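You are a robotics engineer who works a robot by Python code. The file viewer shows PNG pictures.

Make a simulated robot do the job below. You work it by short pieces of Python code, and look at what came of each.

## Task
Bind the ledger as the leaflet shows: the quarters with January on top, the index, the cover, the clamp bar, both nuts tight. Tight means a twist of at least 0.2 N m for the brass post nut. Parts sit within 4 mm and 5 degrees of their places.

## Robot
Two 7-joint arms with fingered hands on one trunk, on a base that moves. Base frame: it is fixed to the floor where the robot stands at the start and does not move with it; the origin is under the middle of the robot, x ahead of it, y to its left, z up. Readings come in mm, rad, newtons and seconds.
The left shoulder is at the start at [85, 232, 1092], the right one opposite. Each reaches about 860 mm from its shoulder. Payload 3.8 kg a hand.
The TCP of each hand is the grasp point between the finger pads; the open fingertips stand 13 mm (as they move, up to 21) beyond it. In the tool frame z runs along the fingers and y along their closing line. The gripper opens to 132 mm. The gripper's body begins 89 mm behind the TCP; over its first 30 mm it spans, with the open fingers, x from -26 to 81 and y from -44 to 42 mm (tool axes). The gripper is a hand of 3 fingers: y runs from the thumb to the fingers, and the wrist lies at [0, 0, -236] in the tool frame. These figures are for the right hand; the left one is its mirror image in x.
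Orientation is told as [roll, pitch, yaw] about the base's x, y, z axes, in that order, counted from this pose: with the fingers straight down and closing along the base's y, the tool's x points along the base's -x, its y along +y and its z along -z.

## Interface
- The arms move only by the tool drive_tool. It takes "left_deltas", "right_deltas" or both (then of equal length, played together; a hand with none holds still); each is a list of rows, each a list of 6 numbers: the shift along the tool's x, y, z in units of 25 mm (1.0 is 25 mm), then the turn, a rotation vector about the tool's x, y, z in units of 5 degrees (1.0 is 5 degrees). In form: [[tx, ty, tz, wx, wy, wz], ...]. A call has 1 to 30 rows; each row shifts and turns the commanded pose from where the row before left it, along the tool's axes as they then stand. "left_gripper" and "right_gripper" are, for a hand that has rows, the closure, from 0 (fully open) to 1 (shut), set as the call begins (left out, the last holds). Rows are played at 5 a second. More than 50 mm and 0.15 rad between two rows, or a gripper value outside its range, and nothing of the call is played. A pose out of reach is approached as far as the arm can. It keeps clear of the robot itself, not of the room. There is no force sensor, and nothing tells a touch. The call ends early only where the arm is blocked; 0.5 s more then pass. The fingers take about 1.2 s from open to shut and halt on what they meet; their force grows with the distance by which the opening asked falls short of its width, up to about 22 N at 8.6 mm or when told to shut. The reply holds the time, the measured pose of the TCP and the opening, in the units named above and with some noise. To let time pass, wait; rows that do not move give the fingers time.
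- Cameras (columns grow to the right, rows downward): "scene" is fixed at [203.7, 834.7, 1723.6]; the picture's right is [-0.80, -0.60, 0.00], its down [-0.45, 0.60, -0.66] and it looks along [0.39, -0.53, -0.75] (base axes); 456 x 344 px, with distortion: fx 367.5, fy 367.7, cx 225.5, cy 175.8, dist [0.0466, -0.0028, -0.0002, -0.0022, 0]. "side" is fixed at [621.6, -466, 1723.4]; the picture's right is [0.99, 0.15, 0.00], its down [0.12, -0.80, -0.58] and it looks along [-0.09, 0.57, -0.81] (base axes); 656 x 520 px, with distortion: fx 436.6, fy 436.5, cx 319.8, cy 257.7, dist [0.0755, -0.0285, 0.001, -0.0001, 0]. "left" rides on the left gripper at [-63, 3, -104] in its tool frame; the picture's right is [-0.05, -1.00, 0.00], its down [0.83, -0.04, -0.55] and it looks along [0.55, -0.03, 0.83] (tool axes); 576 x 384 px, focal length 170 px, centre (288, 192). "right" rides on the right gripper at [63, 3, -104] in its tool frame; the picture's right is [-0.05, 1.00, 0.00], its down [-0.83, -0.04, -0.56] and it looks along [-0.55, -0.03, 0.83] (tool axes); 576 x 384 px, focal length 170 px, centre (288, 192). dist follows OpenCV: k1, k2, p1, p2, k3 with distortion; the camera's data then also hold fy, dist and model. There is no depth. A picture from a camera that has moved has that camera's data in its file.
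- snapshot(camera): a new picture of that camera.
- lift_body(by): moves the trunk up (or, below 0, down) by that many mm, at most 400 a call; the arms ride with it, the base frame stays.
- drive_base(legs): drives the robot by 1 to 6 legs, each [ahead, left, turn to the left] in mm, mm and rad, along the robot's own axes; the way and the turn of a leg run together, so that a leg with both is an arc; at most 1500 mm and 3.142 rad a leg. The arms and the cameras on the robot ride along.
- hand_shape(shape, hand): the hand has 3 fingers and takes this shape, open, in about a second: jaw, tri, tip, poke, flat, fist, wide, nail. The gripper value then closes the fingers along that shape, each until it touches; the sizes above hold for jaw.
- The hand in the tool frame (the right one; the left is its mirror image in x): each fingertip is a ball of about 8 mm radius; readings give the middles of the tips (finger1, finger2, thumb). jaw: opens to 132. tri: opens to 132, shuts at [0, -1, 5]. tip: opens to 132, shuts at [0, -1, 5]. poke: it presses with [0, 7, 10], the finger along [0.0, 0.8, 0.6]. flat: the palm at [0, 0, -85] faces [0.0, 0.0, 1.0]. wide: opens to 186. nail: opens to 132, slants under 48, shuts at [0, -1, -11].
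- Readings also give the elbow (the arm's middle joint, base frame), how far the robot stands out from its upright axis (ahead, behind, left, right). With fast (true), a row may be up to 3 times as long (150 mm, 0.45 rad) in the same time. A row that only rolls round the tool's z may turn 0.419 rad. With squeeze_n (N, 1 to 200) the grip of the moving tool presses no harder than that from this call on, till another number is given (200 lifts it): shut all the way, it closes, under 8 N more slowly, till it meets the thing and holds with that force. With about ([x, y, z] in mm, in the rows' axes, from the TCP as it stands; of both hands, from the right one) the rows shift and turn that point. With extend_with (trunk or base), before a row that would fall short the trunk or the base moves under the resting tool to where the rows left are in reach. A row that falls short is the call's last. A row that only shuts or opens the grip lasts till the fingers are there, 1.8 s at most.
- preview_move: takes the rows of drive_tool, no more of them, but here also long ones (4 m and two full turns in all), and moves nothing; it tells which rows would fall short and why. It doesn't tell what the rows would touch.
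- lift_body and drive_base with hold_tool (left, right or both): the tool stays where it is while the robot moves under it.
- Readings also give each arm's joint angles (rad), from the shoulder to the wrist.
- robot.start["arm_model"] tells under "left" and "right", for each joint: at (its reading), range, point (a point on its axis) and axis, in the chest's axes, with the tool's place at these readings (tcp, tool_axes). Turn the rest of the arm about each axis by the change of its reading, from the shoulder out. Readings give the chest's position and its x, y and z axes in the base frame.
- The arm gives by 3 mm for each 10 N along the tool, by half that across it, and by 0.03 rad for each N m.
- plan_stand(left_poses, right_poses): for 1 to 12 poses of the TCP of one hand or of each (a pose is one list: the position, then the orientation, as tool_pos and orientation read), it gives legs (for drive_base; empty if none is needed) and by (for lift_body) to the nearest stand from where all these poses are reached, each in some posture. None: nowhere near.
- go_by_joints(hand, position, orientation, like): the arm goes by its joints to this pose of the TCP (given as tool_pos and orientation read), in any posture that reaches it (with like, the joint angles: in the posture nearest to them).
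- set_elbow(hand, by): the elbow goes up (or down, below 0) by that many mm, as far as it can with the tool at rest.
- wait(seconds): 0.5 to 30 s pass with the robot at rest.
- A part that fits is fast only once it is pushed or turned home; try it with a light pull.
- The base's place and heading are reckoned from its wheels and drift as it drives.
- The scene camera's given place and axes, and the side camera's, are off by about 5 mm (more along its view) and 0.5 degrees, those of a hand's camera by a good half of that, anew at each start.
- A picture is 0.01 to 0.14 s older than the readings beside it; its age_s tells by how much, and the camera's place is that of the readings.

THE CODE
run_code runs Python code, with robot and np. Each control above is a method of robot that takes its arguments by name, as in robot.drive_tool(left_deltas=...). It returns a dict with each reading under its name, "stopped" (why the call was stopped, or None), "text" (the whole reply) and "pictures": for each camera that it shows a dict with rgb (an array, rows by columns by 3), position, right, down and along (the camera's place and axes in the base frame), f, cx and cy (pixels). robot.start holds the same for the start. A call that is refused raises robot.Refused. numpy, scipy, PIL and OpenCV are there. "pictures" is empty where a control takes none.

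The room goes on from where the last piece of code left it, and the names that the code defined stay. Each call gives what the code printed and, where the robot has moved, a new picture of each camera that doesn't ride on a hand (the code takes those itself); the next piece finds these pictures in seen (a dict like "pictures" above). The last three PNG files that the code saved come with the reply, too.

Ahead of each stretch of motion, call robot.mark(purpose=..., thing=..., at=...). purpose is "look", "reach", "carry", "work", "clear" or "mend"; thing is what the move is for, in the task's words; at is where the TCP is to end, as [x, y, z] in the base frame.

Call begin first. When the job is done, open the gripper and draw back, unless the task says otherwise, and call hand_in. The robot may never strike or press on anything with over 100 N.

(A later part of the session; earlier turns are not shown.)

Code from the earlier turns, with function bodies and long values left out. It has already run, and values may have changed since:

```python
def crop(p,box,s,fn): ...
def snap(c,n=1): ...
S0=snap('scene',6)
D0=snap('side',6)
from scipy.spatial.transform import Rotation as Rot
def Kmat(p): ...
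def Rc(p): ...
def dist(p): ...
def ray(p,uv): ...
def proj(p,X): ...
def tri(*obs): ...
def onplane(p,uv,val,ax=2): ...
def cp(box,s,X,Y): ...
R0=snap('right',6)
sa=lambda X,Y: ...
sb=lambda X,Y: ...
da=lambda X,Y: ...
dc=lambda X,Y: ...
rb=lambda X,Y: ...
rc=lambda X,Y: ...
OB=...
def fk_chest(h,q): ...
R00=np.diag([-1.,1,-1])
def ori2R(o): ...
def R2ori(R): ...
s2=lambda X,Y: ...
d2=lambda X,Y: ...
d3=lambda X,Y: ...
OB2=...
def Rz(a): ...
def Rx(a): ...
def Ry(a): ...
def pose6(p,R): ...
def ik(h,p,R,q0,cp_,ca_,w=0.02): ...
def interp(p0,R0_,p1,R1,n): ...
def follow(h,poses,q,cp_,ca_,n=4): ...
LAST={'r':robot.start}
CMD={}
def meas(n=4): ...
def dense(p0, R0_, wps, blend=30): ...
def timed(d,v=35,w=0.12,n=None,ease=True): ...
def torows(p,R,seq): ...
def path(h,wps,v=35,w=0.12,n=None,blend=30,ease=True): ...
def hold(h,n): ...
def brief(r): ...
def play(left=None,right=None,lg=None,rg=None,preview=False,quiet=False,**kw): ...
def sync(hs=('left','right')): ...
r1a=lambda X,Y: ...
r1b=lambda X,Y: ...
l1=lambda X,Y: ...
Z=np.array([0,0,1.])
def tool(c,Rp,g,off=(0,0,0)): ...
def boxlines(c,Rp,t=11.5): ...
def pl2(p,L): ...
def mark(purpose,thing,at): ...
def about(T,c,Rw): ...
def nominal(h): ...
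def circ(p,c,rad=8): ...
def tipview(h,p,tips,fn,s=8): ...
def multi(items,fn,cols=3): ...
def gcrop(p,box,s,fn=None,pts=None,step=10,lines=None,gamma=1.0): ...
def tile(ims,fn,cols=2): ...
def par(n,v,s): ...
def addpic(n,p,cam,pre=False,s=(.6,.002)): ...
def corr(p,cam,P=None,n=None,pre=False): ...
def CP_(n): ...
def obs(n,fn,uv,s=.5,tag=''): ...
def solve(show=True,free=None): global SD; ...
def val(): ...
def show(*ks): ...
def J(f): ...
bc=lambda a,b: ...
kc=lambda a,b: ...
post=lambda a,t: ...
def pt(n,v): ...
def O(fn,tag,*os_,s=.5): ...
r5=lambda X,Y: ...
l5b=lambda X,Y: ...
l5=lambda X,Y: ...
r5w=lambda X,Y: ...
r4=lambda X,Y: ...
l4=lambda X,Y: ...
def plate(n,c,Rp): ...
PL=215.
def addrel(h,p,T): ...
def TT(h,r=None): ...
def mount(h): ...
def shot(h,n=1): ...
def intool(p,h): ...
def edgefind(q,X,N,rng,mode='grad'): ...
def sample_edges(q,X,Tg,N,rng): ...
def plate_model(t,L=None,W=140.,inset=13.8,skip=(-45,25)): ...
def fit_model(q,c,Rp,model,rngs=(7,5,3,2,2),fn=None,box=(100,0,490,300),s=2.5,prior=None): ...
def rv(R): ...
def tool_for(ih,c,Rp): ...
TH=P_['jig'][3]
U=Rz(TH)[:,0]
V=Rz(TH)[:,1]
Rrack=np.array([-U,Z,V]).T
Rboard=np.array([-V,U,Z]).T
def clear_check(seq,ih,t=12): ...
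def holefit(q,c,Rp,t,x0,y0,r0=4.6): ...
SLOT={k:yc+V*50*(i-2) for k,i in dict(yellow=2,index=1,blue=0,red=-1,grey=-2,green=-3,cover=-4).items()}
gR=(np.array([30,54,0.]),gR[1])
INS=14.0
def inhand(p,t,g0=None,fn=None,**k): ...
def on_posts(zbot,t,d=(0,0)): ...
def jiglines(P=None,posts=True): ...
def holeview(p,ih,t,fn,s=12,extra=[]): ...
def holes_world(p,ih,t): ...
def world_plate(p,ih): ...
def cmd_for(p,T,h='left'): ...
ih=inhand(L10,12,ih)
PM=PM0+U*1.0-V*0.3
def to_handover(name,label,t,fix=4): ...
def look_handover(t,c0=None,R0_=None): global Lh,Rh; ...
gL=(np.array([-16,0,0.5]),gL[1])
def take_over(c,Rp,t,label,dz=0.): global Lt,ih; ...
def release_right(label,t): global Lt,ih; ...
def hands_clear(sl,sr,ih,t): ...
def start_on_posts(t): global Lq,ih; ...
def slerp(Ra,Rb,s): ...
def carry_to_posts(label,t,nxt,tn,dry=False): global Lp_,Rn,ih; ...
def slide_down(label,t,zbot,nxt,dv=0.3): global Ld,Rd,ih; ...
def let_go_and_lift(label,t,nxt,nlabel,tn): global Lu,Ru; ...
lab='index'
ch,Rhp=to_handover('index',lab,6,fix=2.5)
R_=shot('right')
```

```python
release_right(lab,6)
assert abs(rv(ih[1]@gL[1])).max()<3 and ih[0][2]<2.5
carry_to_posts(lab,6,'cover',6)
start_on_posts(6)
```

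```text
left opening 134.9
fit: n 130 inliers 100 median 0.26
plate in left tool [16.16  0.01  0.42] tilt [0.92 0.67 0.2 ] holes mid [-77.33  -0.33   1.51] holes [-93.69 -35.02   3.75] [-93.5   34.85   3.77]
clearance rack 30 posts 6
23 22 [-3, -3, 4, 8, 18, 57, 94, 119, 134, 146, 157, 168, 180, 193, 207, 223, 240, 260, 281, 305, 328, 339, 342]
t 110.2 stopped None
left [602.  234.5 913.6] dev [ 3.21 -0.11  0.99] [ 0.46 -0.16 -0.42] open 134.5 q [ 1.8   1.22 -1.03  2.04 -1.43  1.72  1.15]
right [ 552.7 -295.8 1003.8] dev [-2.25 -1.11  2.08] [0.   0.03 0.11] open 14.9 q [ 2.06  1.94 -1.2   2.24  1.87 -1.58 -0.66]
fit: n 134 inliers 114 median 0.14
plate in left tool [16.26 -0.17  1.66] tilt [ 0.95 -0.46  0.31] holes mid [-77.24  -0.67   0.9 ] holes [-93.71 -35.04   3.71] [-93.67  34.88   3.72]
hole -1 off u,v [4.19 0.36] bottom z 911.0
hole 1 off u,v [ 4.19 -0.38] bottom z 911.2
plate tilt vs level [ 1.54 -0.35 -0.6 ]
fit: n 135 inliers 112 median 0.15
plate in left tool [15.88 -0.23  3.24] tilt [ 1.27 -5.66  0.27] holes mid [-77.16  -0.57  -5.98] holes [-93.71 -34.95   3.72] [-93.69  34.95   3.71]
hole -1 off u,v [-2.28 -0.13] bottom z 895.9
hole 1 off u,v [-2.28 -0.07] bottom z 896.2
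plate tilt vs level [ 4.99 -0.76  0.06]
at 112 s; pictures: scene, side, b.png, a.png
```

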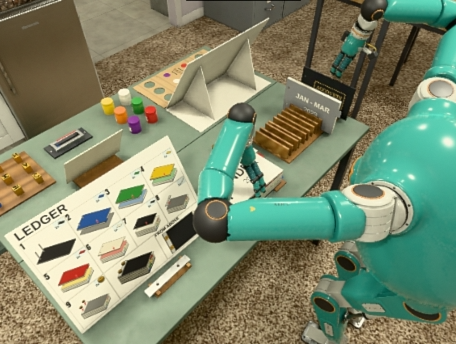

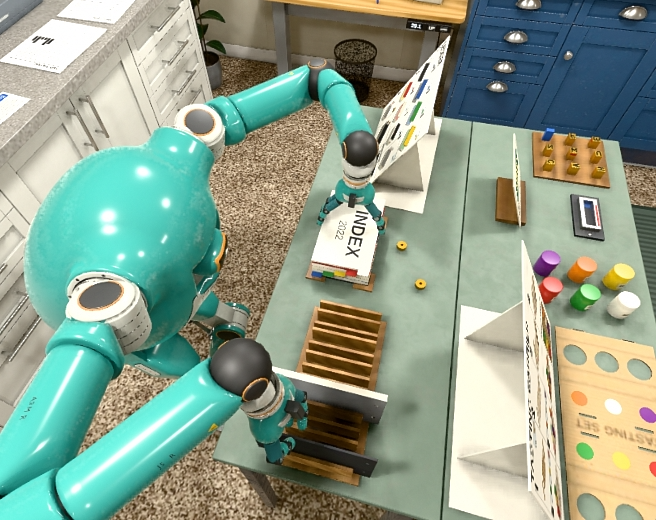

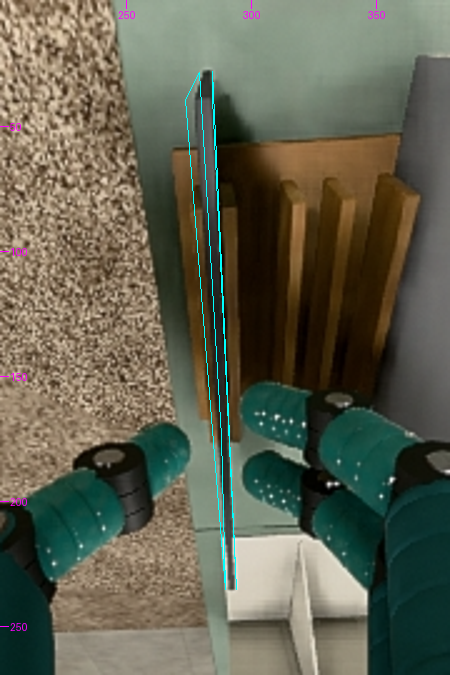

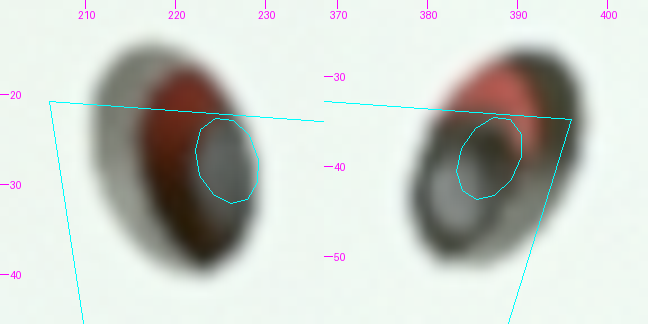

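```python
def tip_in_plate(p,ih,uv,z):
    q=intool(p,'left');o,d=ray(q,uv);o=ih[1].T@(o-ih[0]);d=ih[1].T@d;return o+d*(z-o[2])/d[2]
for uv,b in [((226,29),-1),((383.2,42.6),1)]:
    X=tip_in_plate(Lq,ih,uv,-3);print('tip rel. hole: u %.2f v %.2f'%(X[1]-35*b,-(X[0]+PL/2-INS)))
print(Lq['T'][0]-CMD['left'][0],TT('left')[0]-CMD['left'][0])
print(LAST['r']['left_fingertips'],LAST['r']['left_opening'])
gcrop(Lq,(120,0,490,300),2.5,'a.png',step=50)
qt=intool(Lq,'left');ims=[]
for b in(-1,1):
    c=proj(qt,ih[0]+ih[1]@[-PL/2+INS,35*b,3])[0];box=(int(c[0]-16),max(0,int(c[1]-16)),int(c[0]+16),max(0,int(c[1]-16))+32)
    circ_=lambda z:proj(qt,[ih[0]+ih[1]@[-PL/2+INS+4*np.cos(a),35*b+4*np.sin(a),z] for a in np.linspace(0,6.29,30)])
    p2=dict(Lq);p2['rgb']=np.clip(Lq['rgb']*1.7,0,255)
    ims.append(gcrop(p2,box,15,lines=[circ_(-3)],step=5))
tile(ims,'b.png')
```

```text
tip rel. hole: u 0.75 v 0.25
tip rel. hole: u 0.82 v -0.56
[ 0.91 -0.43  0.26] [ 1.35 -0.24  0.16]
[[-12.2, 76.5, 4.1], [11.6, 75.5, 4.7], [-0.3, -77.8, 2.7]] 131.5
at 112 s; pictures: a.png, b.png
```

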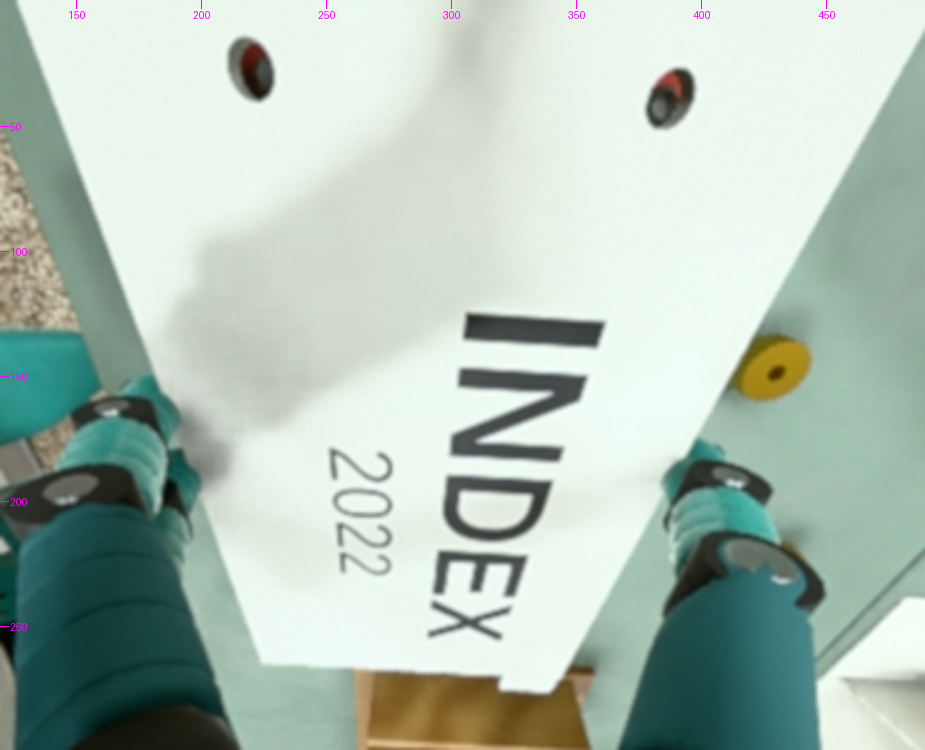

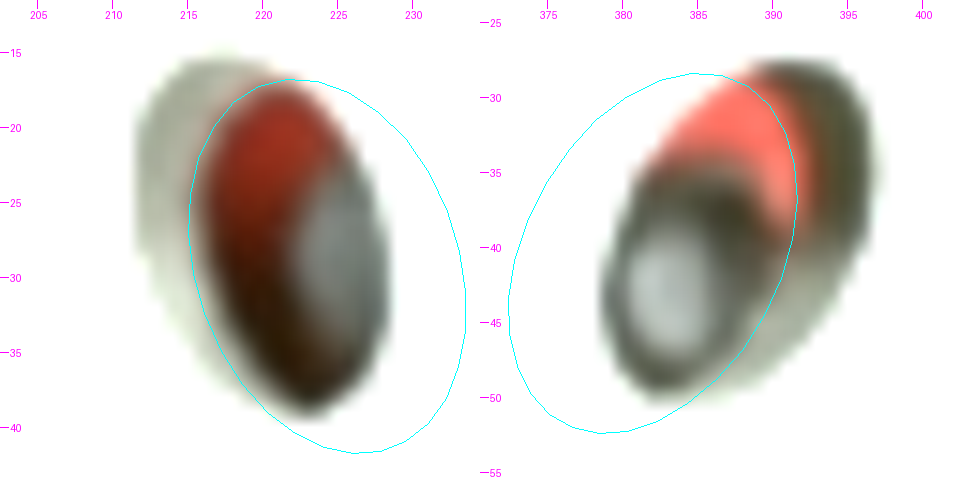

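```python
def plate_cmd(ih):
    p,R=CMD['left'];return p+R@ih[0],R@ih[1]
def rel_level(p,ih,t,du,dv,dz,dyaw=0):
    # turn the plate level about the middle of its holes (lower face), then shift
    cw,Rw=world_plate(p,ih);nrm=Rw[:,2];ax=np.cross(nrm,Z);Rl=Rot.from_rotvec(ax/np.linalg.norm(ax)*np.arccos(nrm@Z)).as_matrix()
    cc,Rcc=plate_cmd(ih);hm=cc+Rcc@[-PL/2+INS,0,-t/2]
    T=about(CMD['left'],hm,Rz(dyaw)@Rl);return (T[0]+U*du+V*dv+Z*dz,T[1])
A=rel_level(Lq,ih,6,1.25,-0.1,1.0,dyaw=np.radians(-0.3));B=(A[0]-Z*6.5,A[1])
mark('mend','index',B[0])
play(left=path('left',[A],n=3,ease=False)+[A]+timed(dense(*A,[B]),n=3,ease=False),quiet=True)
Lq=shot('left');ih=inhand(Lq,6,ih);holes_world(Lq,ih,6);holeview(Lq,ih,6,'a.png',s=9)
```

```text
fit: n 134 inliers 128 median 0.14
plate in left tool [16.   -0.38  2.74] tilt [ 1.18 -3.18  0.28] holes mid [-77.36  -0.78  -2.45] holes [-93.52 -35.01   3.9 ] [-93.56  35.07   3.91]
hole -1 off u,v [-0.01 -0.3 ] bottom z 886.8
hole 1 off u,v [-0.01 -0.36] bottom z 886.8
plate tilt vs level [-2.39  0.23 -0.05]
at 113 s; pictures: scene, side, a.png
```

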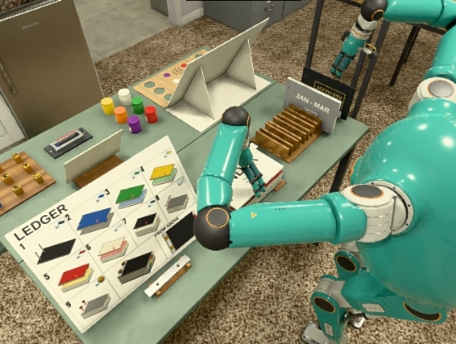

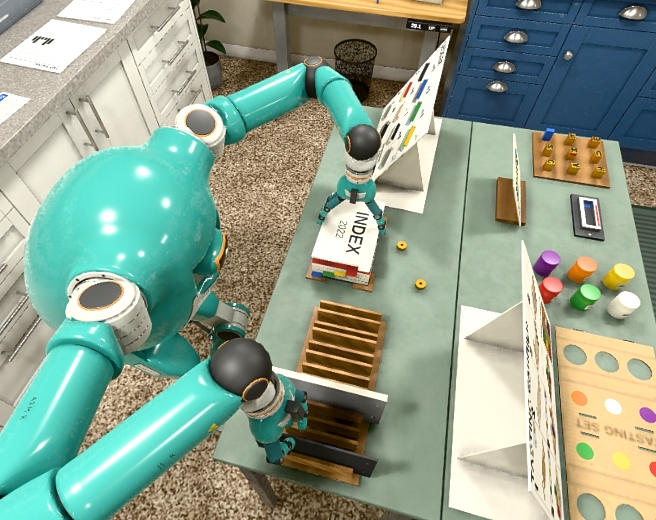

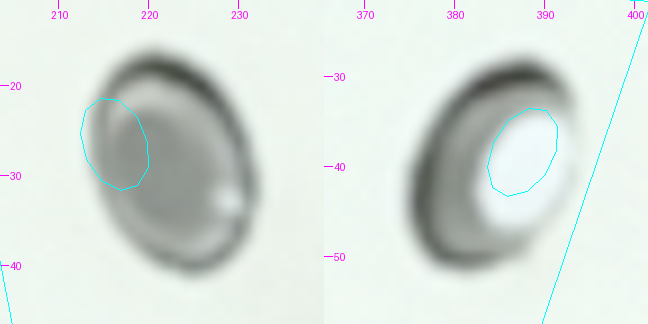

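```python
qr=corr(Rn,'right')
tile([gcrop(qr,(262,20,302,70),11,step=5,lines=pl2(qr,boxlines(SLOT['cover']+V*1.0,Rrack,4)),gamma=.6),gcrop(qr,(272,195,312,245),11,step=5,lines=pl2(qr,boxlines(SLOT['cover']+V*1.0,Rrack,4)),gamma=.6)],'a.png')
```

```text
at 113 s; pictures: a.png
```

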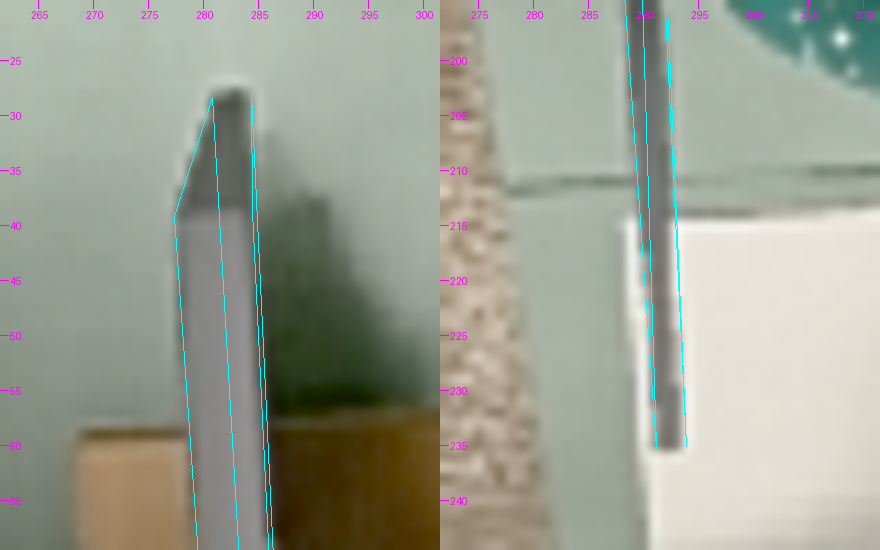

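```python
SLOT['cover']=SLOT['cover']+V*0.8
B=rel_level(Lq,ih,6,0,0,-(886.8-875.6))
mark('carry','index',B[0])
r=play(left=path('left',[B],n=5,ease=False),right=path('right',[cmd_for(Rn,tool(SLOT['cover']+V*.3,Rrack,gR),'right')],n=6),quiet=True)
Ld=shot('left');ih=inhand(Ld,6,ih);holes_world(Ld,ih,6)
cw,Rw=world_plate(Ld,ih);assert cw[2]<884
let_go_and_lift('index',6,'cover','cover',4)
```

```text
fit: n 134 inliers 124 median 0.19
plate in left tool [15.82 -0.37  2.73] tilt [ 1.28 -3.16  0.3 ] holes mid [-77.54  -0.8   -2.43] holes [-93.5  -35.02   3.88] [-93.51  35.12   3.9 ]
hole -1 off u,v [0.28 0.53] bottom z 875.2
hole 1 off u,v [0.28 0.35] bottom z 875.4
plate tilt vs level [-0.21 -0.18 -0.14]
right opening 0.1 [[12.4, 7.8, 4.8], [-11.7, 6.5, 4.5], [0.1, -7.7, 3.8]]
fit: n 134 inliers 125 median 0.2
plate in left tool [15.74 -0.46  4.7 ] tilt [ 1.41 -3.13  0.34] holes mid [-77.62  -0.95  -0.41] holes [-93.47 -35.07   3.92] [-93.53  35.12   3.92]
hole -1 off u,v [0.4  0.62] bottom z 873.5
hole 1 off u,v [0.4  0.44] bottom z 874.0
plate tilt vs level [-0.27 -0.3  -0.15]
t 118.1 stopped None
left [598.  233.5 927.8] dev [ 1.72 -1.21 -0.2 ] [ 0.11 -0.36 -0.32] open 161.5 q [ 1.77  1.27 -0.97  2.04 -1.36  1.69  1.12]
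right [ 555.6 -292.7 1052.1] dev [-1.14  0.13  2.3 ] [0.01 0.12 0.23] open 0.1 q [ 2.09  1.88 -1.07  2.15  1.94 -1.72 -0.66]
at 118 s; pictures: scene, side, a.png
```

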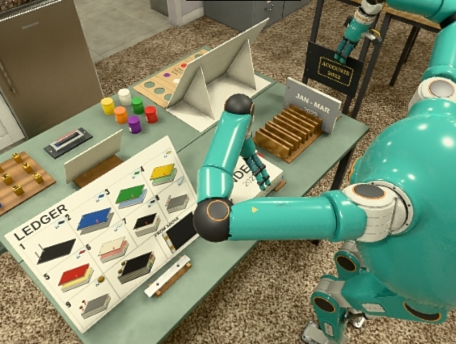

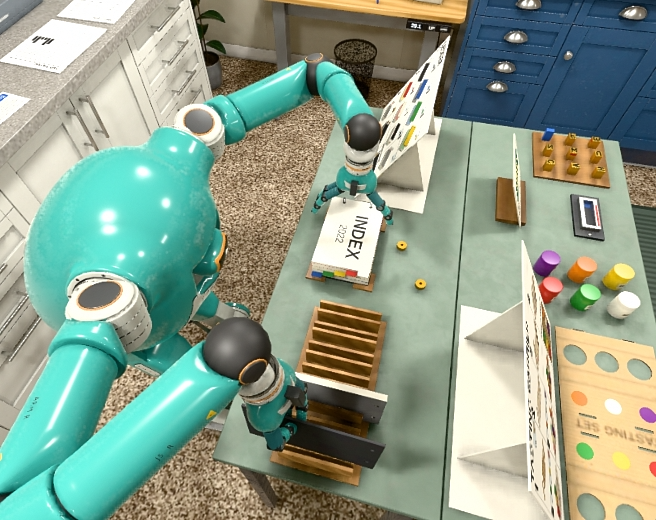

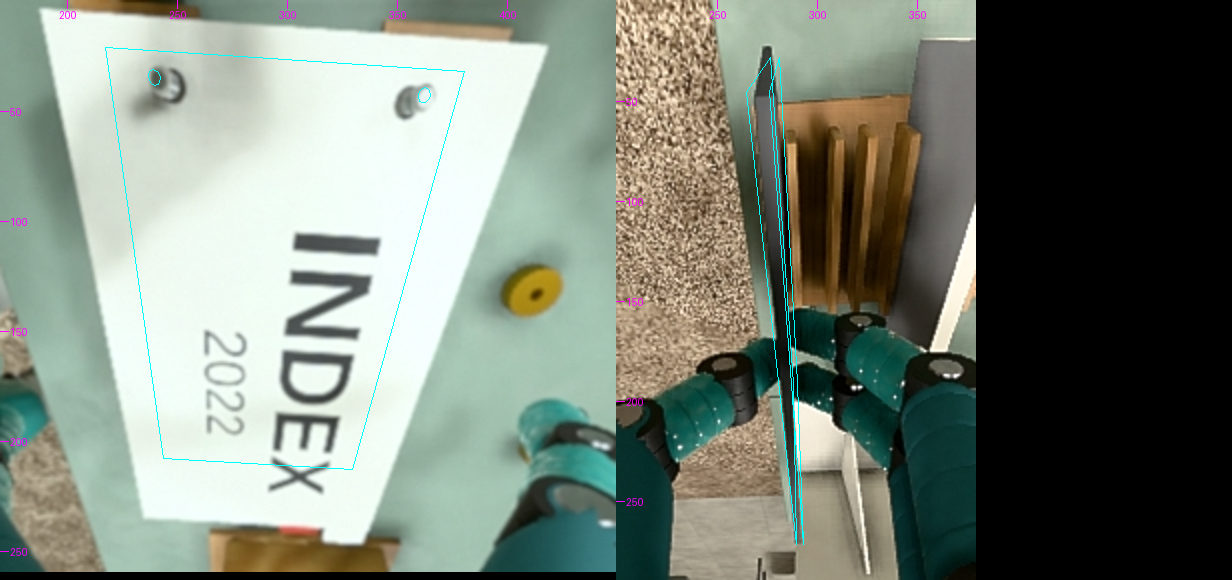

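```python
lab='cover'
ch,Rhp=to_handover('cover',lab,4,fix=2.5);print(LAST['r']['left_elbow'])
```

```text
t 122.0 stopped None
left [ 593.1   96.3 1066. ] dev [ 0.69 -2.4  -2.  ] [ 0.27 -0.08 -0.01] open 161.4 q [ 1.04  1.   -0.24  1.99 -0.76  0.93 -0.92]
right [ 541.9   59.2 1123.6] dev [-0.25  1.24  1.6 ] [0.24 0.15 0.11] open 0.1 q [ 2.61  0.8  -1.23  1.8   2.01 -1.76  0.16]
fit: n 207 inliers 183 median 0.24
plate [ 572.01   49.77 1073.11] tilt [-2.51 -0.23 -1.4 ] right TCP in plate frame [30.53 51.23  3.21]
[423.2, 515.8, 931.1]
at 122 s; pictures: scene, side, a.png
```

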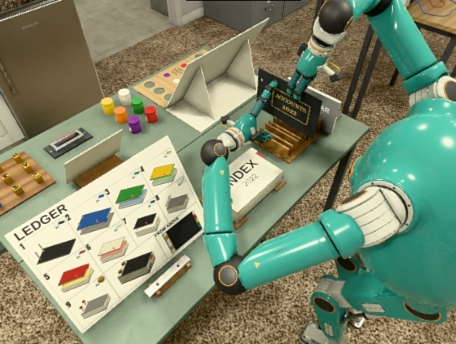

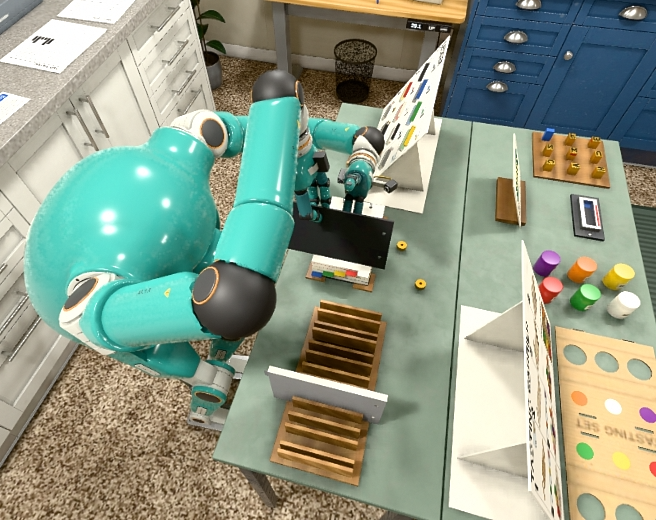

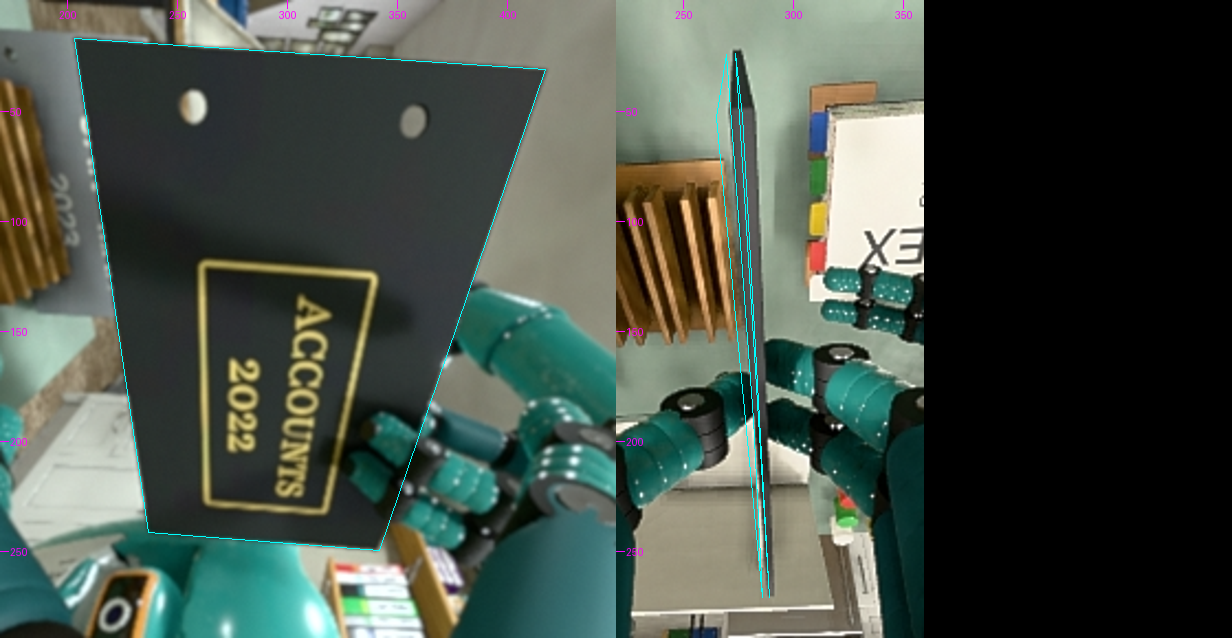

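```python
take_over(ch,Rhp,4,lab,dz=-1.7)
R_=shot('right')
tile([gcrop(Lt,(120,0,490,300),1.8,step=50),gcrop(R_,(260,100,380,290),3,step=50)],'a.png')
```

```text
left opening 135.4 [[-12.1, 77.1, 4.0], [11.6, 76.2, 4.3], [-0.4, -76.2, 2.5]]
fit: n 144 inliers 98 median 0.32
plate in left tool [16.27 -0.4   0.52] tilt [0.78 1.59 0.44] holes mid [-77.19  -1.14   3.11] holes [-93.86 -35.26   4.16] [-93.61  35.25   4.23]
at 125 s; pictures: scene, side, a.png
```

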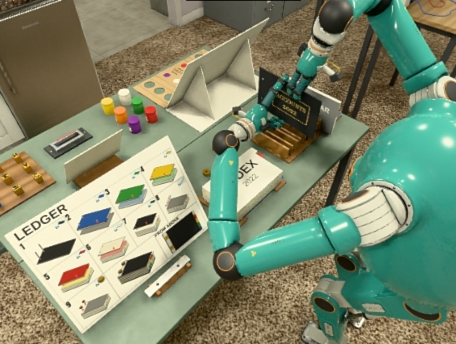

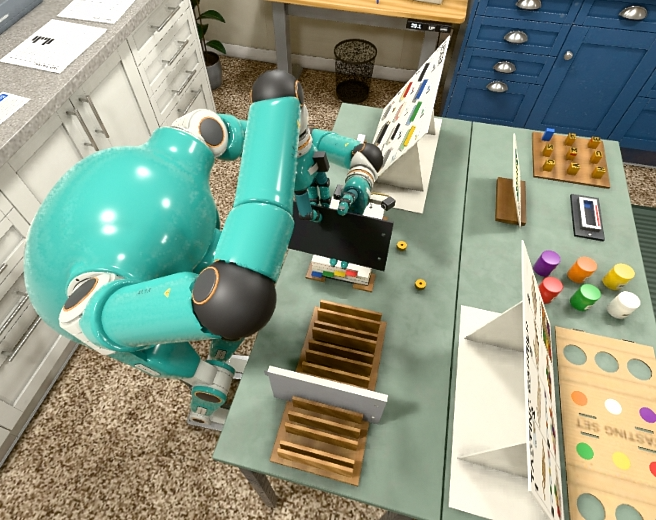

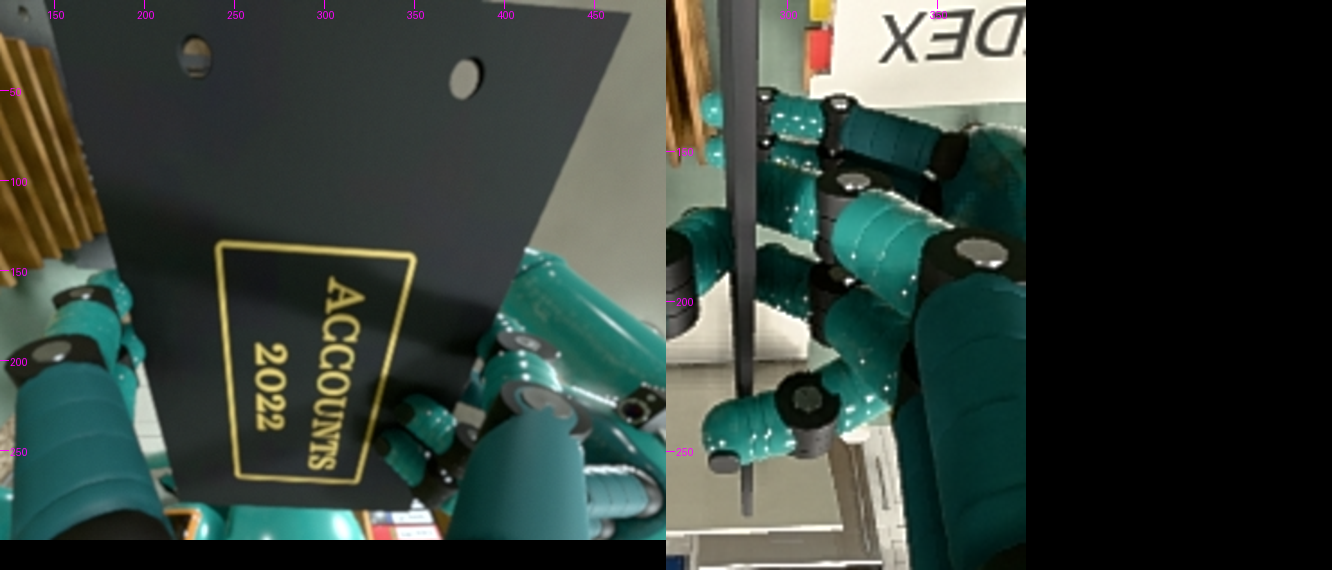

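```python
release_right(lab,4)
assert abs(rv(ih[1]@gL[1])).max()<3 and ih[0][2]<2
t=4
DEV=np.array([1.25,-.4,.3]);RDEV=Rot.from_rotvec(np.radians([.25,-.27,-.15])).as_matrix()
def cmd_fix(T): return (T[0]-DEV,RDEV.T@T[1])
p,R=CMD['right'];up=p-R[:,2]*50
Tab=cmd_fix(tool_for(ih,on_posts(906,t),Rboard));Tw=tool_for(ih,on_posts(965,t),Rboard)
pl_,Rl=CMD['left'];Tm=(pl_+V*140-Z*30-U*10,slerp(Rl,Tw[1],.27))
sl=hold('left',3)+path('left',[Tm,Tw,Tab],v=34,w=.125,blend=40)
sr=path('right',[(up,R,20),(up-V*110-U*10,R,50),(np.array([500,-230,1090.]),Rz(TH)@Ry(-np.radians(20))@R00)],v=24)
hc=hands_clear(sl,sr,ih,t);print(hc);assert min(hc[5:])>15
mark('carry',lab,Tab[0])
r=play(left=sl,right=sr);print(r['left_elbow'])
Lp_=shot('left');ih=inhand(Lp_,t,ih);holes_world(Lp_,ih,t)
A=cmd_fix(tool_for(ih,on_posts(898.5,t),Rboard))
play(left=path('left',[A],n=3,ease=False))
Lq=shot('left');ih=inhand(Lq,t,ih);holes_world(Lq,ih,t)
def sight(p,ih,t,gap,fn='a.png',gain=1.0,L=PL,holes=None):
    qt=intool(p,'left');ims=[]
    for hx,hy in (holes or [(-PL/2+INS,-35),(-PL/2+INS,35)]):
        c=proj(qt,ih[0]+ih[1]@[hx,hy,0])[0];box=(int(c[0]-16),max(0,int(c[1]-16)),int(c[0]+16),max(0,int(c[1]-16))+32)
        circ_=lambda z,r_:proj(qt,[ih[0]+ih[1]@[hx+r_*np.cos(a),hy+r_*np.sin(a),z] for a in np.linspace(0,6.29,30)])
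        p2=dict(p);p2['rgb']=np.clip(p['rgb']*gain,0,255)
        ims.append(gcrop(p2,box,15,lines=[circ_(-t/2-gap,2)],step=5))
    tile(ims,fn)
sight(Lq,ih,t,2.5)
```

```text
left opening 133.0
fit: n 139 inliers 99 median 0.31
plate in left tool [16.25 -0.28  0.92] tilt [0.77 1.13 0.43] holes mid [-77.23  -1.     2.76] holes [-93.75 -35.28   4.17] [-93.61  35.28   4.22]
[-2, -2, 5, 7, 23, 61, 98, 124, 141, 156, 171, 185, 200, 216, 234, 251, 262, 270, 281, 292, 301, 313, 319]
t 131.3 stopped None
left [597.2 234.3 908.1] dev [-0.01 -0.82 -0.84] [ 0.27 -0.18 -0.46] open 133.6 q [ 1.78  1.23 -1.03  2.06 -1.44  1.72  1.16]
right [ 498.5 -230.3 1093.1] dev [-1.5 -0.3  3.1] [ 0.02  0.23 -0.01] open 15.6 q [ 2.4   1.84 -1.06  2.37  2.07 -1.78 -0.33]
[480.0, 503.0, 1103.8]
fit: n 141 inliers 114 median 0.22
plate in left tool [16.22 -0.81  2.18] tilt [ 0.63 -0.94  0.42] holes mid [-77.26  -1.49   0.65] holes [-93.52 -34.61   3.77] [-93.76  35.18   4.06]
hole -1 off u,v [-0.53 -0.13] bottom z 906.6
hole 1 off u,v [-0.53 -0.47] bottom z 906.3
plate tilt vs level [ 2.12  0.05 -0.28]
t 132.2 stopped None
left [596.9 235.9 902. ] dev [ 0.2   0.71 -0.13] [ 0.46 -0.07 -0.52] open 133.1 q [ 1.75  1.24 -1.02  2.06 -1.44  1.68  1.14]
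right [ 498.7 -230.2 1093.1] dev [-1.3 -0.2  3.1] [ 0.02  0.23 -0.01] open 15.6 q [ 2.4   1.84 -1.06  2.37  2.07 -1.78 -0.33]
fit: n 140 inliers 118 median 0.27
plate in left tool [16.06 -0.87  2.31] tilt [ 0.56 -1.49  0.44] holes mid [-77.41  -1.57  -0.13] holes [-93.69 -35.04   4.12] [-93.56  35.14   4.07]
hole -1 off u,v [-0.5  1.5] bottom z 898.7
hole 1 off u,v [-0.5   1.07] bottom z 898.4
plate tilt vs level [ 0.82  0.16 -0.36]
at 132 s; pictures: scene, side, a.png
```

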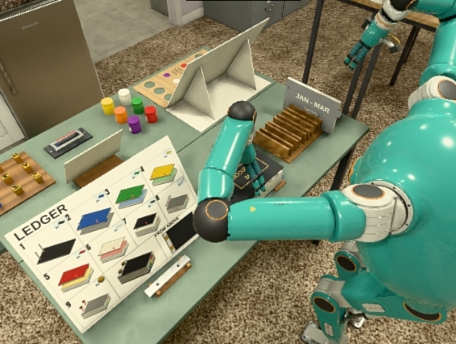

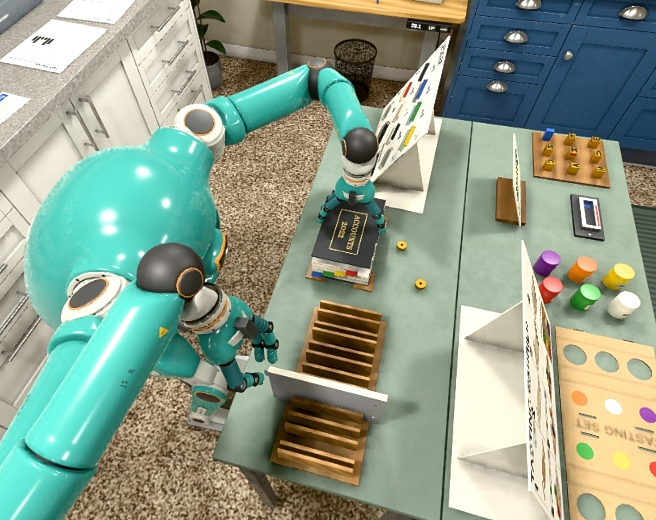

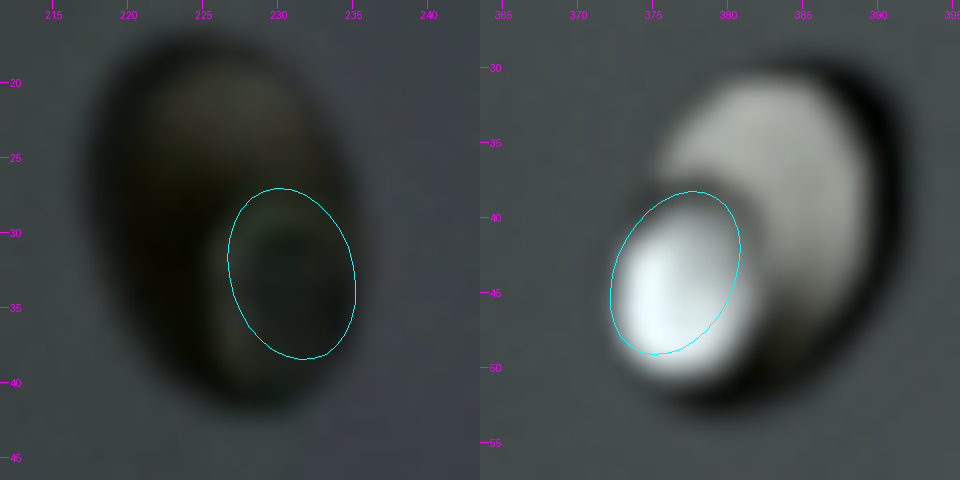

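```python
A=rel_level(Lq,ih,4,0.15,-0.55,-1.0);B=(A[0]-Z*15.3,A[1])
mark('carry','cover',B[0])
r=play(left=[A]+timed(dense(*A,[B]),n=6,ease=False),quiet=True)
Ld=shot('left');ih=inhand(Ld,4,ih);holes_world(Ld,ih,4)
gcrop(Ld,(120,0,490,300),2,'a.png',step=50,gamma=.7)
```

```text
fit: n 137 inliers 108 median 0.28
plate in left tool [15.66 -0.97  2.5 ] tilt [ 0.38 -1.68  0.41] holes mid [-77.8   -1.63  -0.25] holes [-93.52 -37.3    3.71] [-93.6   35.01   3.98]
hole -1 off u,v [-0.14  0.52] bottom z 882.8
hole 1 off u,v [-0.15  0.06] bottom z 882.6
plate tilt vs level [-0.08  0.16 -0.38]
at 134 s; pictures: scene, side, a.png
```

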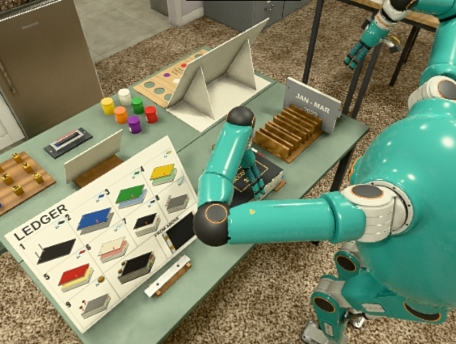

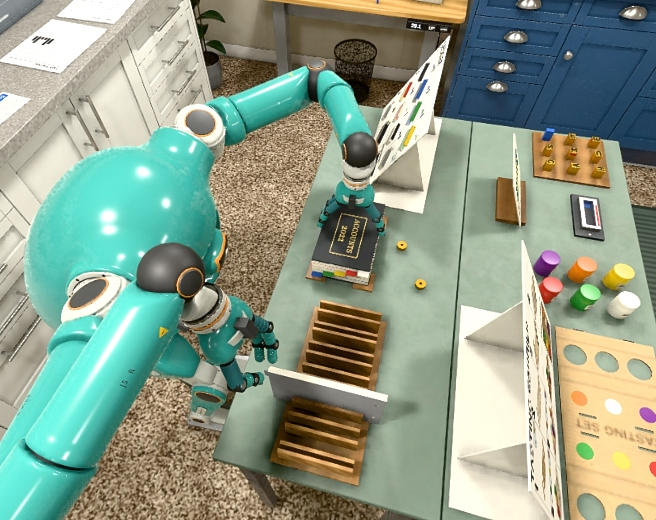

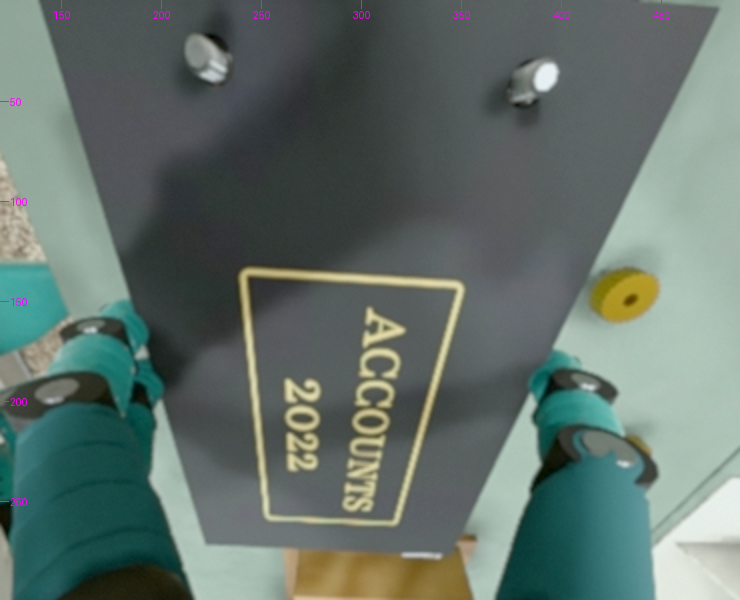

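```python
mark('clear','cover',CMD['left'][0]+Z*45)
r=play(left=hold('left',1),lg=1-162/186,quiet=True)
Lb=shot('left');ihb=inhand(Lb,4,ih);holes_world(Lb,ihb,4)
qS=CP_('S0');qD=CP_('D0');qR0=CP_('R0')
def tri2(o): return tri(*[({id(S0):qS,id(D0):qD,id(R0):qR0}[id(p)],uv) for p,uv in o])
G={}
for k,v in list(OB2.items())+[('leaf bot R',OB['leaflet corner'])]:
    G[k],e=tri2(v);print(k,G[k],np.array(e))
lA,lB,lC=G['leaf bot R'],G['leaf bot L'],G['leaf top R']
e1=(lB-lA);Lw=np.linalg.norm(e1);e1/=Lw;e2=lC-lA;e2-=e1*(e2@e1);Lh_=np.linalg.norm(e2);e2/=Lh_;print(e1,e2,Lw,Lh_)
def leaf_dist(X):
    d=X-lA;a=np.clip(d@e1,0,Lw);b=np.clip(d@e2,0,Lh_);return np.linalg.norm(d-a[:,None]*e1-b[:,None]*e2,axis=1)
def handpts(op):
    y=op/2+18;yk=max(y+4,op/4+50)
    P=[[x,s*yy,z] for s in(-1,1) for x in((-23,23) if s>0 else(-12,12)) for yy,z in[(y,12),(max(y,op/2+30 if op<80 else y),-10),(yk,-45),(55,-85)]]
    P+=[[x,s*44,z] for s in(-1,1) for x in(-30,28) for z in(-89,-140,-236)]+[[-81,s*25,z] for s in(-1,0,1) for z in(-89,-119,-140)]
    return np.array(P,float)
def leaf_clear(seq,op,extra=None):
    H=handpts(op);H=H if extra is None else np.r_[H,extra]
    return [round(leaf_dist(p+H@R.T).min()) for p,R in seq]
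barc=(G['bar hole R']+G['bar hole L'])/2;bdir=G['bar c near L']+G['bar c far L']-G['bar c near R']-G['bar c far R'];print(barc,np.degrees(np.arctan2(-bdir[0],bdir[1])))
for yaw in (0,180):
    Rb=Rz(TH+np.radians(yaw)*.9999)@R00;p,R=CMD['left']
    seq=path('left',[(p+Z*50,R,25),(np.array([530,380,950.]),slerp(R,Rb,.6),60),(barc+[-8,0,65],Rb)],v=34,w=.13)
    print(yaw,leaf_clear(seq+[(barc,Rb)],164));play(left=seq+[(barc,Rb)],preview=True)
    c=np.array(LAST['r']['chest position']);ca=np.array(LAST['r']['chest axes']).T
    follow('left',[('w',*seq[len(seq)//2]),('hover',*seq[-1]),('bar',barc,Rb),('w',*seq[len(seq)//2]),('put',PM+Z*60,R)],np.array(LAST['r']['left_joint angles']),c,ca)
```

```text
fit: n 142 inliers 113 median 0.3
plate in left tool [15.89 -1.32  6.18] tilt [ 0.62 -1.61  0.21] holes mid [-77.57  -1.65   3.55] holes [-93.92 -37.15   3.92] [-93.87  34.62   3.77]
hole -1 off u,v [-0.24  0.06] bottom z 879.4
hole 1 off u,v [-0.25 -0.15] bottom z 879.5
plate tilt vs level [-0.19 -0.07 -0.17]
bar hole R [580.07 540.17 838.6 ] [0.34 0.62 0.39]
bar hole L [586.97 609.69 838.87] [0.53 0.76 0.54]
bar c near R [565.08 506.78 838.47] [0.36 0.36]
bar c far R [587.57 504.02 837.02] [0.73 0.73]
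bar c near L [578.33 646.43 838.31] [0.78 0.78]
bar c far L [601.33 643.46 838.66] [0.73 0.73]
leaf top R [ 742.43  363.63 1083.56] [0.6 0.6]
leaf top L [ 797.28  777.72 1087.51] [1.15 1.15]
leaf bot L [646.74 796.41 827.08] [1.32 1.32]
leaf bot R [593.64 383.59 825.48] [0.25 0.2  0.06]
[0.13 0.99 0.  ] [ 0.5  -0.07  0.86] 416.2305183205478 298.56114102762484
[583.52 574.93 838.73] -5.527680529174403
0 [75, 81, 77, 73, 71, 73, 76, 80, 82, 75, 60, 52, 53, 54, 52, 50, 10]
17 rows: every row is in reach
left fingertips at the last pose, as now bent (base frame): [[608.0, 662.0, 846.0], [584.0, 665.0, 846.0], [577.0, 485.0, 846.0]]
left w [ 1.6   1.8  -0.87  2.19 -1.23  1.61 -0.14] err 0.0 0.000 worst 0.0 elbow [ 326.  589. 1159.]
left hover [ 1.43  1.97 -1.08  1.72 -1.26  1.43 -1.51] err 0.0 0.000 worst 0.0 elbow [ 279.  594. 1174.]
left bar [ 1.35  1.9  -1.15  1.72 -1.31  1.27 -1.5 ] err 0.0 0.000 worst 0.0 elbow [ 297.  596. 1157.]
left w [ 1.64  1.81 -0.91  2.19 -1.23  1.61 -0.15] err 0.0 0.000 worst 0.0 elbow [ 326.  588. 1161.]
left put [ 1.67  1.46 -1.04  2.03 -1.42  1.58  0.9 ] err 0.0 0.000 worst 0.0 elbow [ 422.  552. 1111.]
180 [75, 83, 92, 63, 36, 11, 12, 27, 40, 50, 54, 55, 57, 59, 54, 47, 9]
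17 rows: every row is in reach
left fingertips at the last pose, as now bent (base frame): [[565.0, 488.0, 844.0], [589.0, 486.0, 844.0], [596.0, 666.0, 848.0]]
left w [ 1.67  1.83 -0.95  2.2  -1.23  1.58  1.65] err 0.0 0.000 worst 0.0 elbow [ 321.  589. 1164.]
left hover [ 1.5   1.97 -1.14  1.72 -1.27  1.43  1.63] err 0.0 0.000 worst 0.0 elbow [ 279.  595. 1173.]
left bar [ 1.42  1.9  -1.22  1.72 -1.31  1.27  1.65] err 0.0 0.000 worst 0.0 elbow [ 297.  596. 1157.]
left w [ 1.68  1.83 -0.97  2.2  -1.23  1.58  1.65] err 0.0 0.000 worst 0.0 elbow [ 320.  589. 1165.]
left put [ 1.66  1.46 -1.03  2.03 -1.42  1.58  0.9 ] err 0.0 0.000 worst 0.0 elbow [ 422.  552. 1110.]
at 135 s; pictures: scene, side
```

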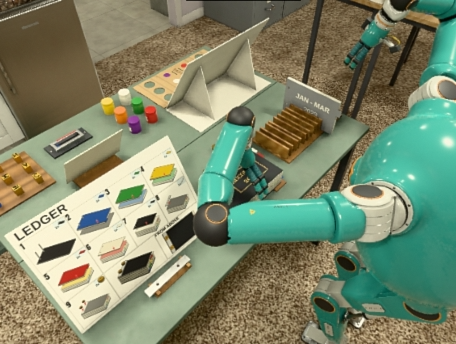

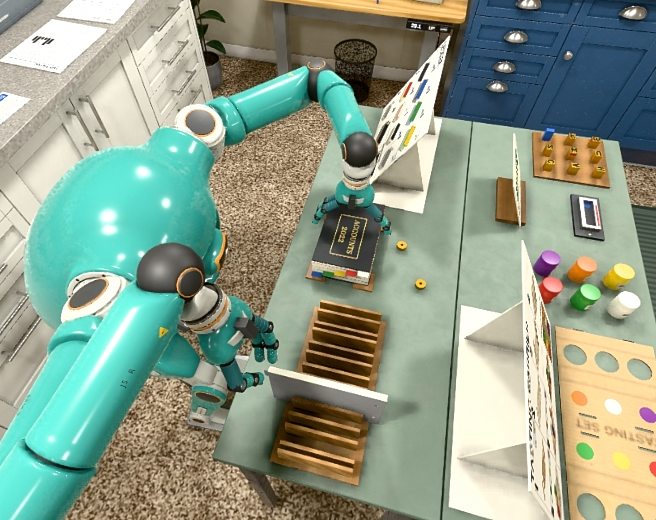

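```python
Rb=Rz(TH+np.radians(179.99))@R00;p,R=CMD['left']
seq=path('left',[(p+Z*50,R,25),(np.array([505,345,950.]),slerp(R,Rb,.5),70),(barc+[-12,0,55],Rb)],v=34,w=.13)
lc=leaf_clear(seq,164);print(lc);assert min(lc)>25
mark('reach','clamp bar',barc)
r=play(left=seq,lg=1-160/186);print(r['left_elbow'])
Lb1=shot('left');q=corr(Lb1,'left')
Rbar=np.array([-U,-V,Z]).T  # bar frame: x across, y along, z up
def barlines(c,Rp,t=3.5,w=23.):
    L=[[c+Rp@[a*w/2,b*70,z*t/2] for a,b in [(-1,-1),(1,-1),(1,1),(-1,1),(-1,-1)]] for z in(1,-1)]
    return L
gcrop(q,(130,60,450,240),3.6,'a.png',step=50,lines=pl2(q,barlines(barc-Z*1.75,Rbar)[:1]))
```

```text
[75, 84, 97, 70, 46, 32, 33, 46, 55, 58, 57, 57, 58, 59, 53, 46]
t 139.0 stopped None
left [576.3 576.4 895.7] dev [4.78 1.47 1.97] [ 0.48 -0.39 -0.37] open 160.5 q [ 1.4   1.98 -1.07  1.74 -1.27  1.39  1.63]
right [ 498.6 -230.4 1093.1] dev [-1.4 -0.4  3.1] [ 0.07  0.17 -0.04] open 15.6 q [ 2.4   1.84 -1.06  2.37  2.06 -1.78 -0.33]
[278.9, 595.4, 1176.8]
at 139 s; pictures: scene, side, a.png
```

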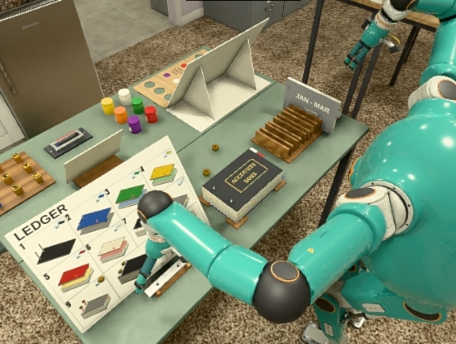

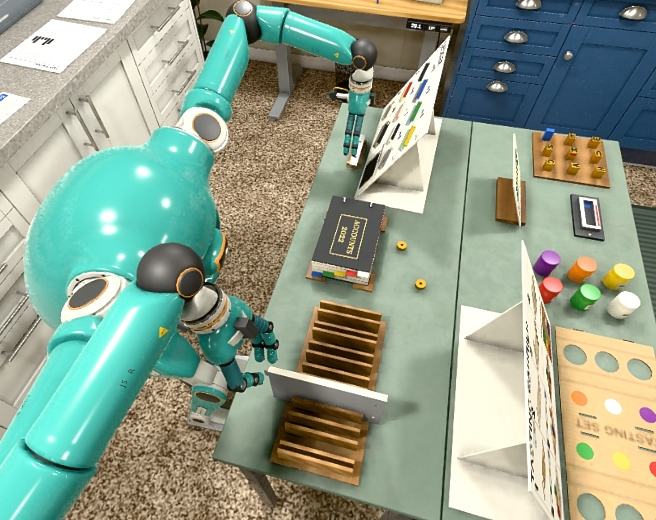

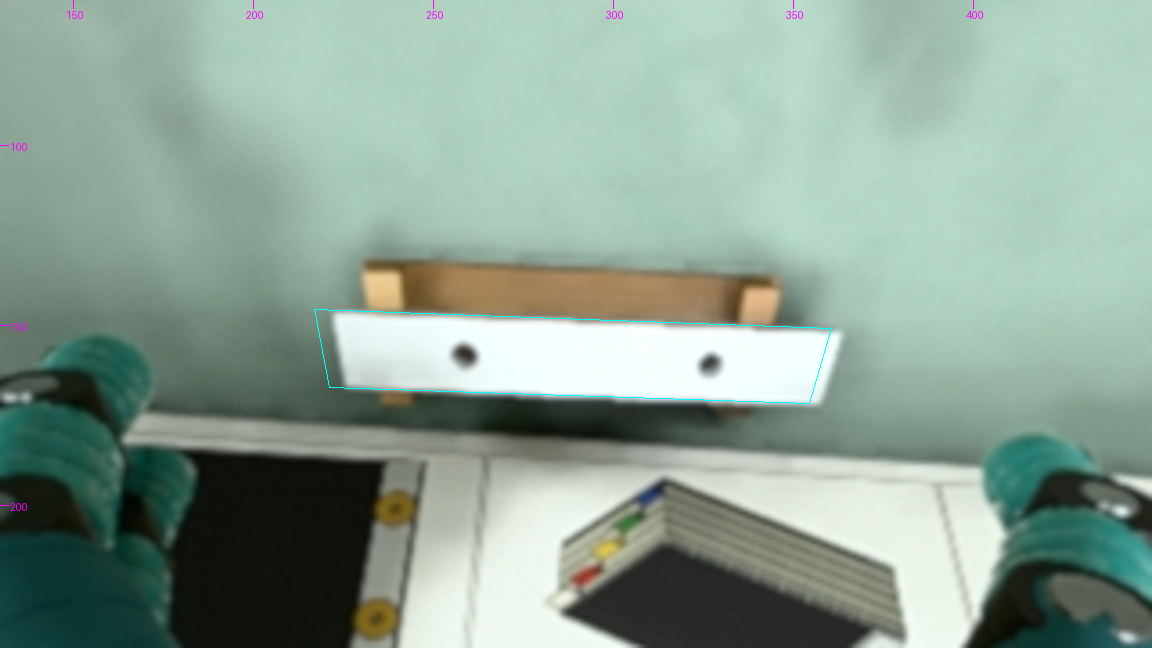

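```python
def bar_model(t=4,w=23.,hr=3.9):
    X=[];Tg=[];N=[];ww=[]
    for y in np.arange(-66,67,4):
        for a in(-1,1): X.append([a*w/2,y,t/2]);Tg.append([0,1,0]);N.append([a,0,0]);ww.append(.5)
    for x in np.arange(-8,9,2):
        for b in(-1,1): X.append([x,b*70,t/2]);Tg.append([1,0,0]);N.append([0,b,0]);ww.append(1)
    for b in(-1,1):
        for an in np.linspace(0,2*np.pi,16,endpoint=False):
            c,s=np.cos(an),np.sin(an);X.append([hr*c,b*35+hr*s,t/2]);Tg.append([-s,c,0]);N.append([-c,-s,0]);ww.append(2)
    return [np.array(z,float) for z in(X,Tg,N,ww)]
cb,Rbp=fit_model(q,barc-Z*4+V*3.8,Rbar,bar_model(hr=3.6),rngs=(3,2,2),prior=np.array([.02,.02,.02,5,5,.02]))
print(cb,rv(Rbp@Rbar.T));print([holefit(q,cb,Rbp,4,0,35*b,3.6) for b in(-1,1)])
print('in tool',Lb1['T'][1].T@(cb-Lb1['T'][0]),Lb1['T'][0]-CMD['left'][0])
tile([gcrop(q,(215,135,275,180),10,step=5,lines=pl2(q,barlines(cb,Rbp,4)[:1]),gamma=1.6),gcrop(q,(310,135,370,180),10,step=5,lines=pl2(q,barlines(cb,Rbp,4)[:1]),gamma=1.6)],'a.png')
for uv in [(258.5,158.3),(326.7,160.8)]: print(onplane(q,uv,836.5))
```

```text
fit: n 118 inliers 106 median 0.17
[585.12 578.79 835.46] [ 0.    0.   -0.16]
[array([  0.61, -34.81,   2.8 ]), array([ 0.25, 34.86,  3.17])]
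in tool [ 8.15 -3.24 60.39] [4.75 1.02 2.05]
[581.68 543.8  836.5 ]
[588.61 613.64 836.5 ]
at 139 s; pictures: a.png
```

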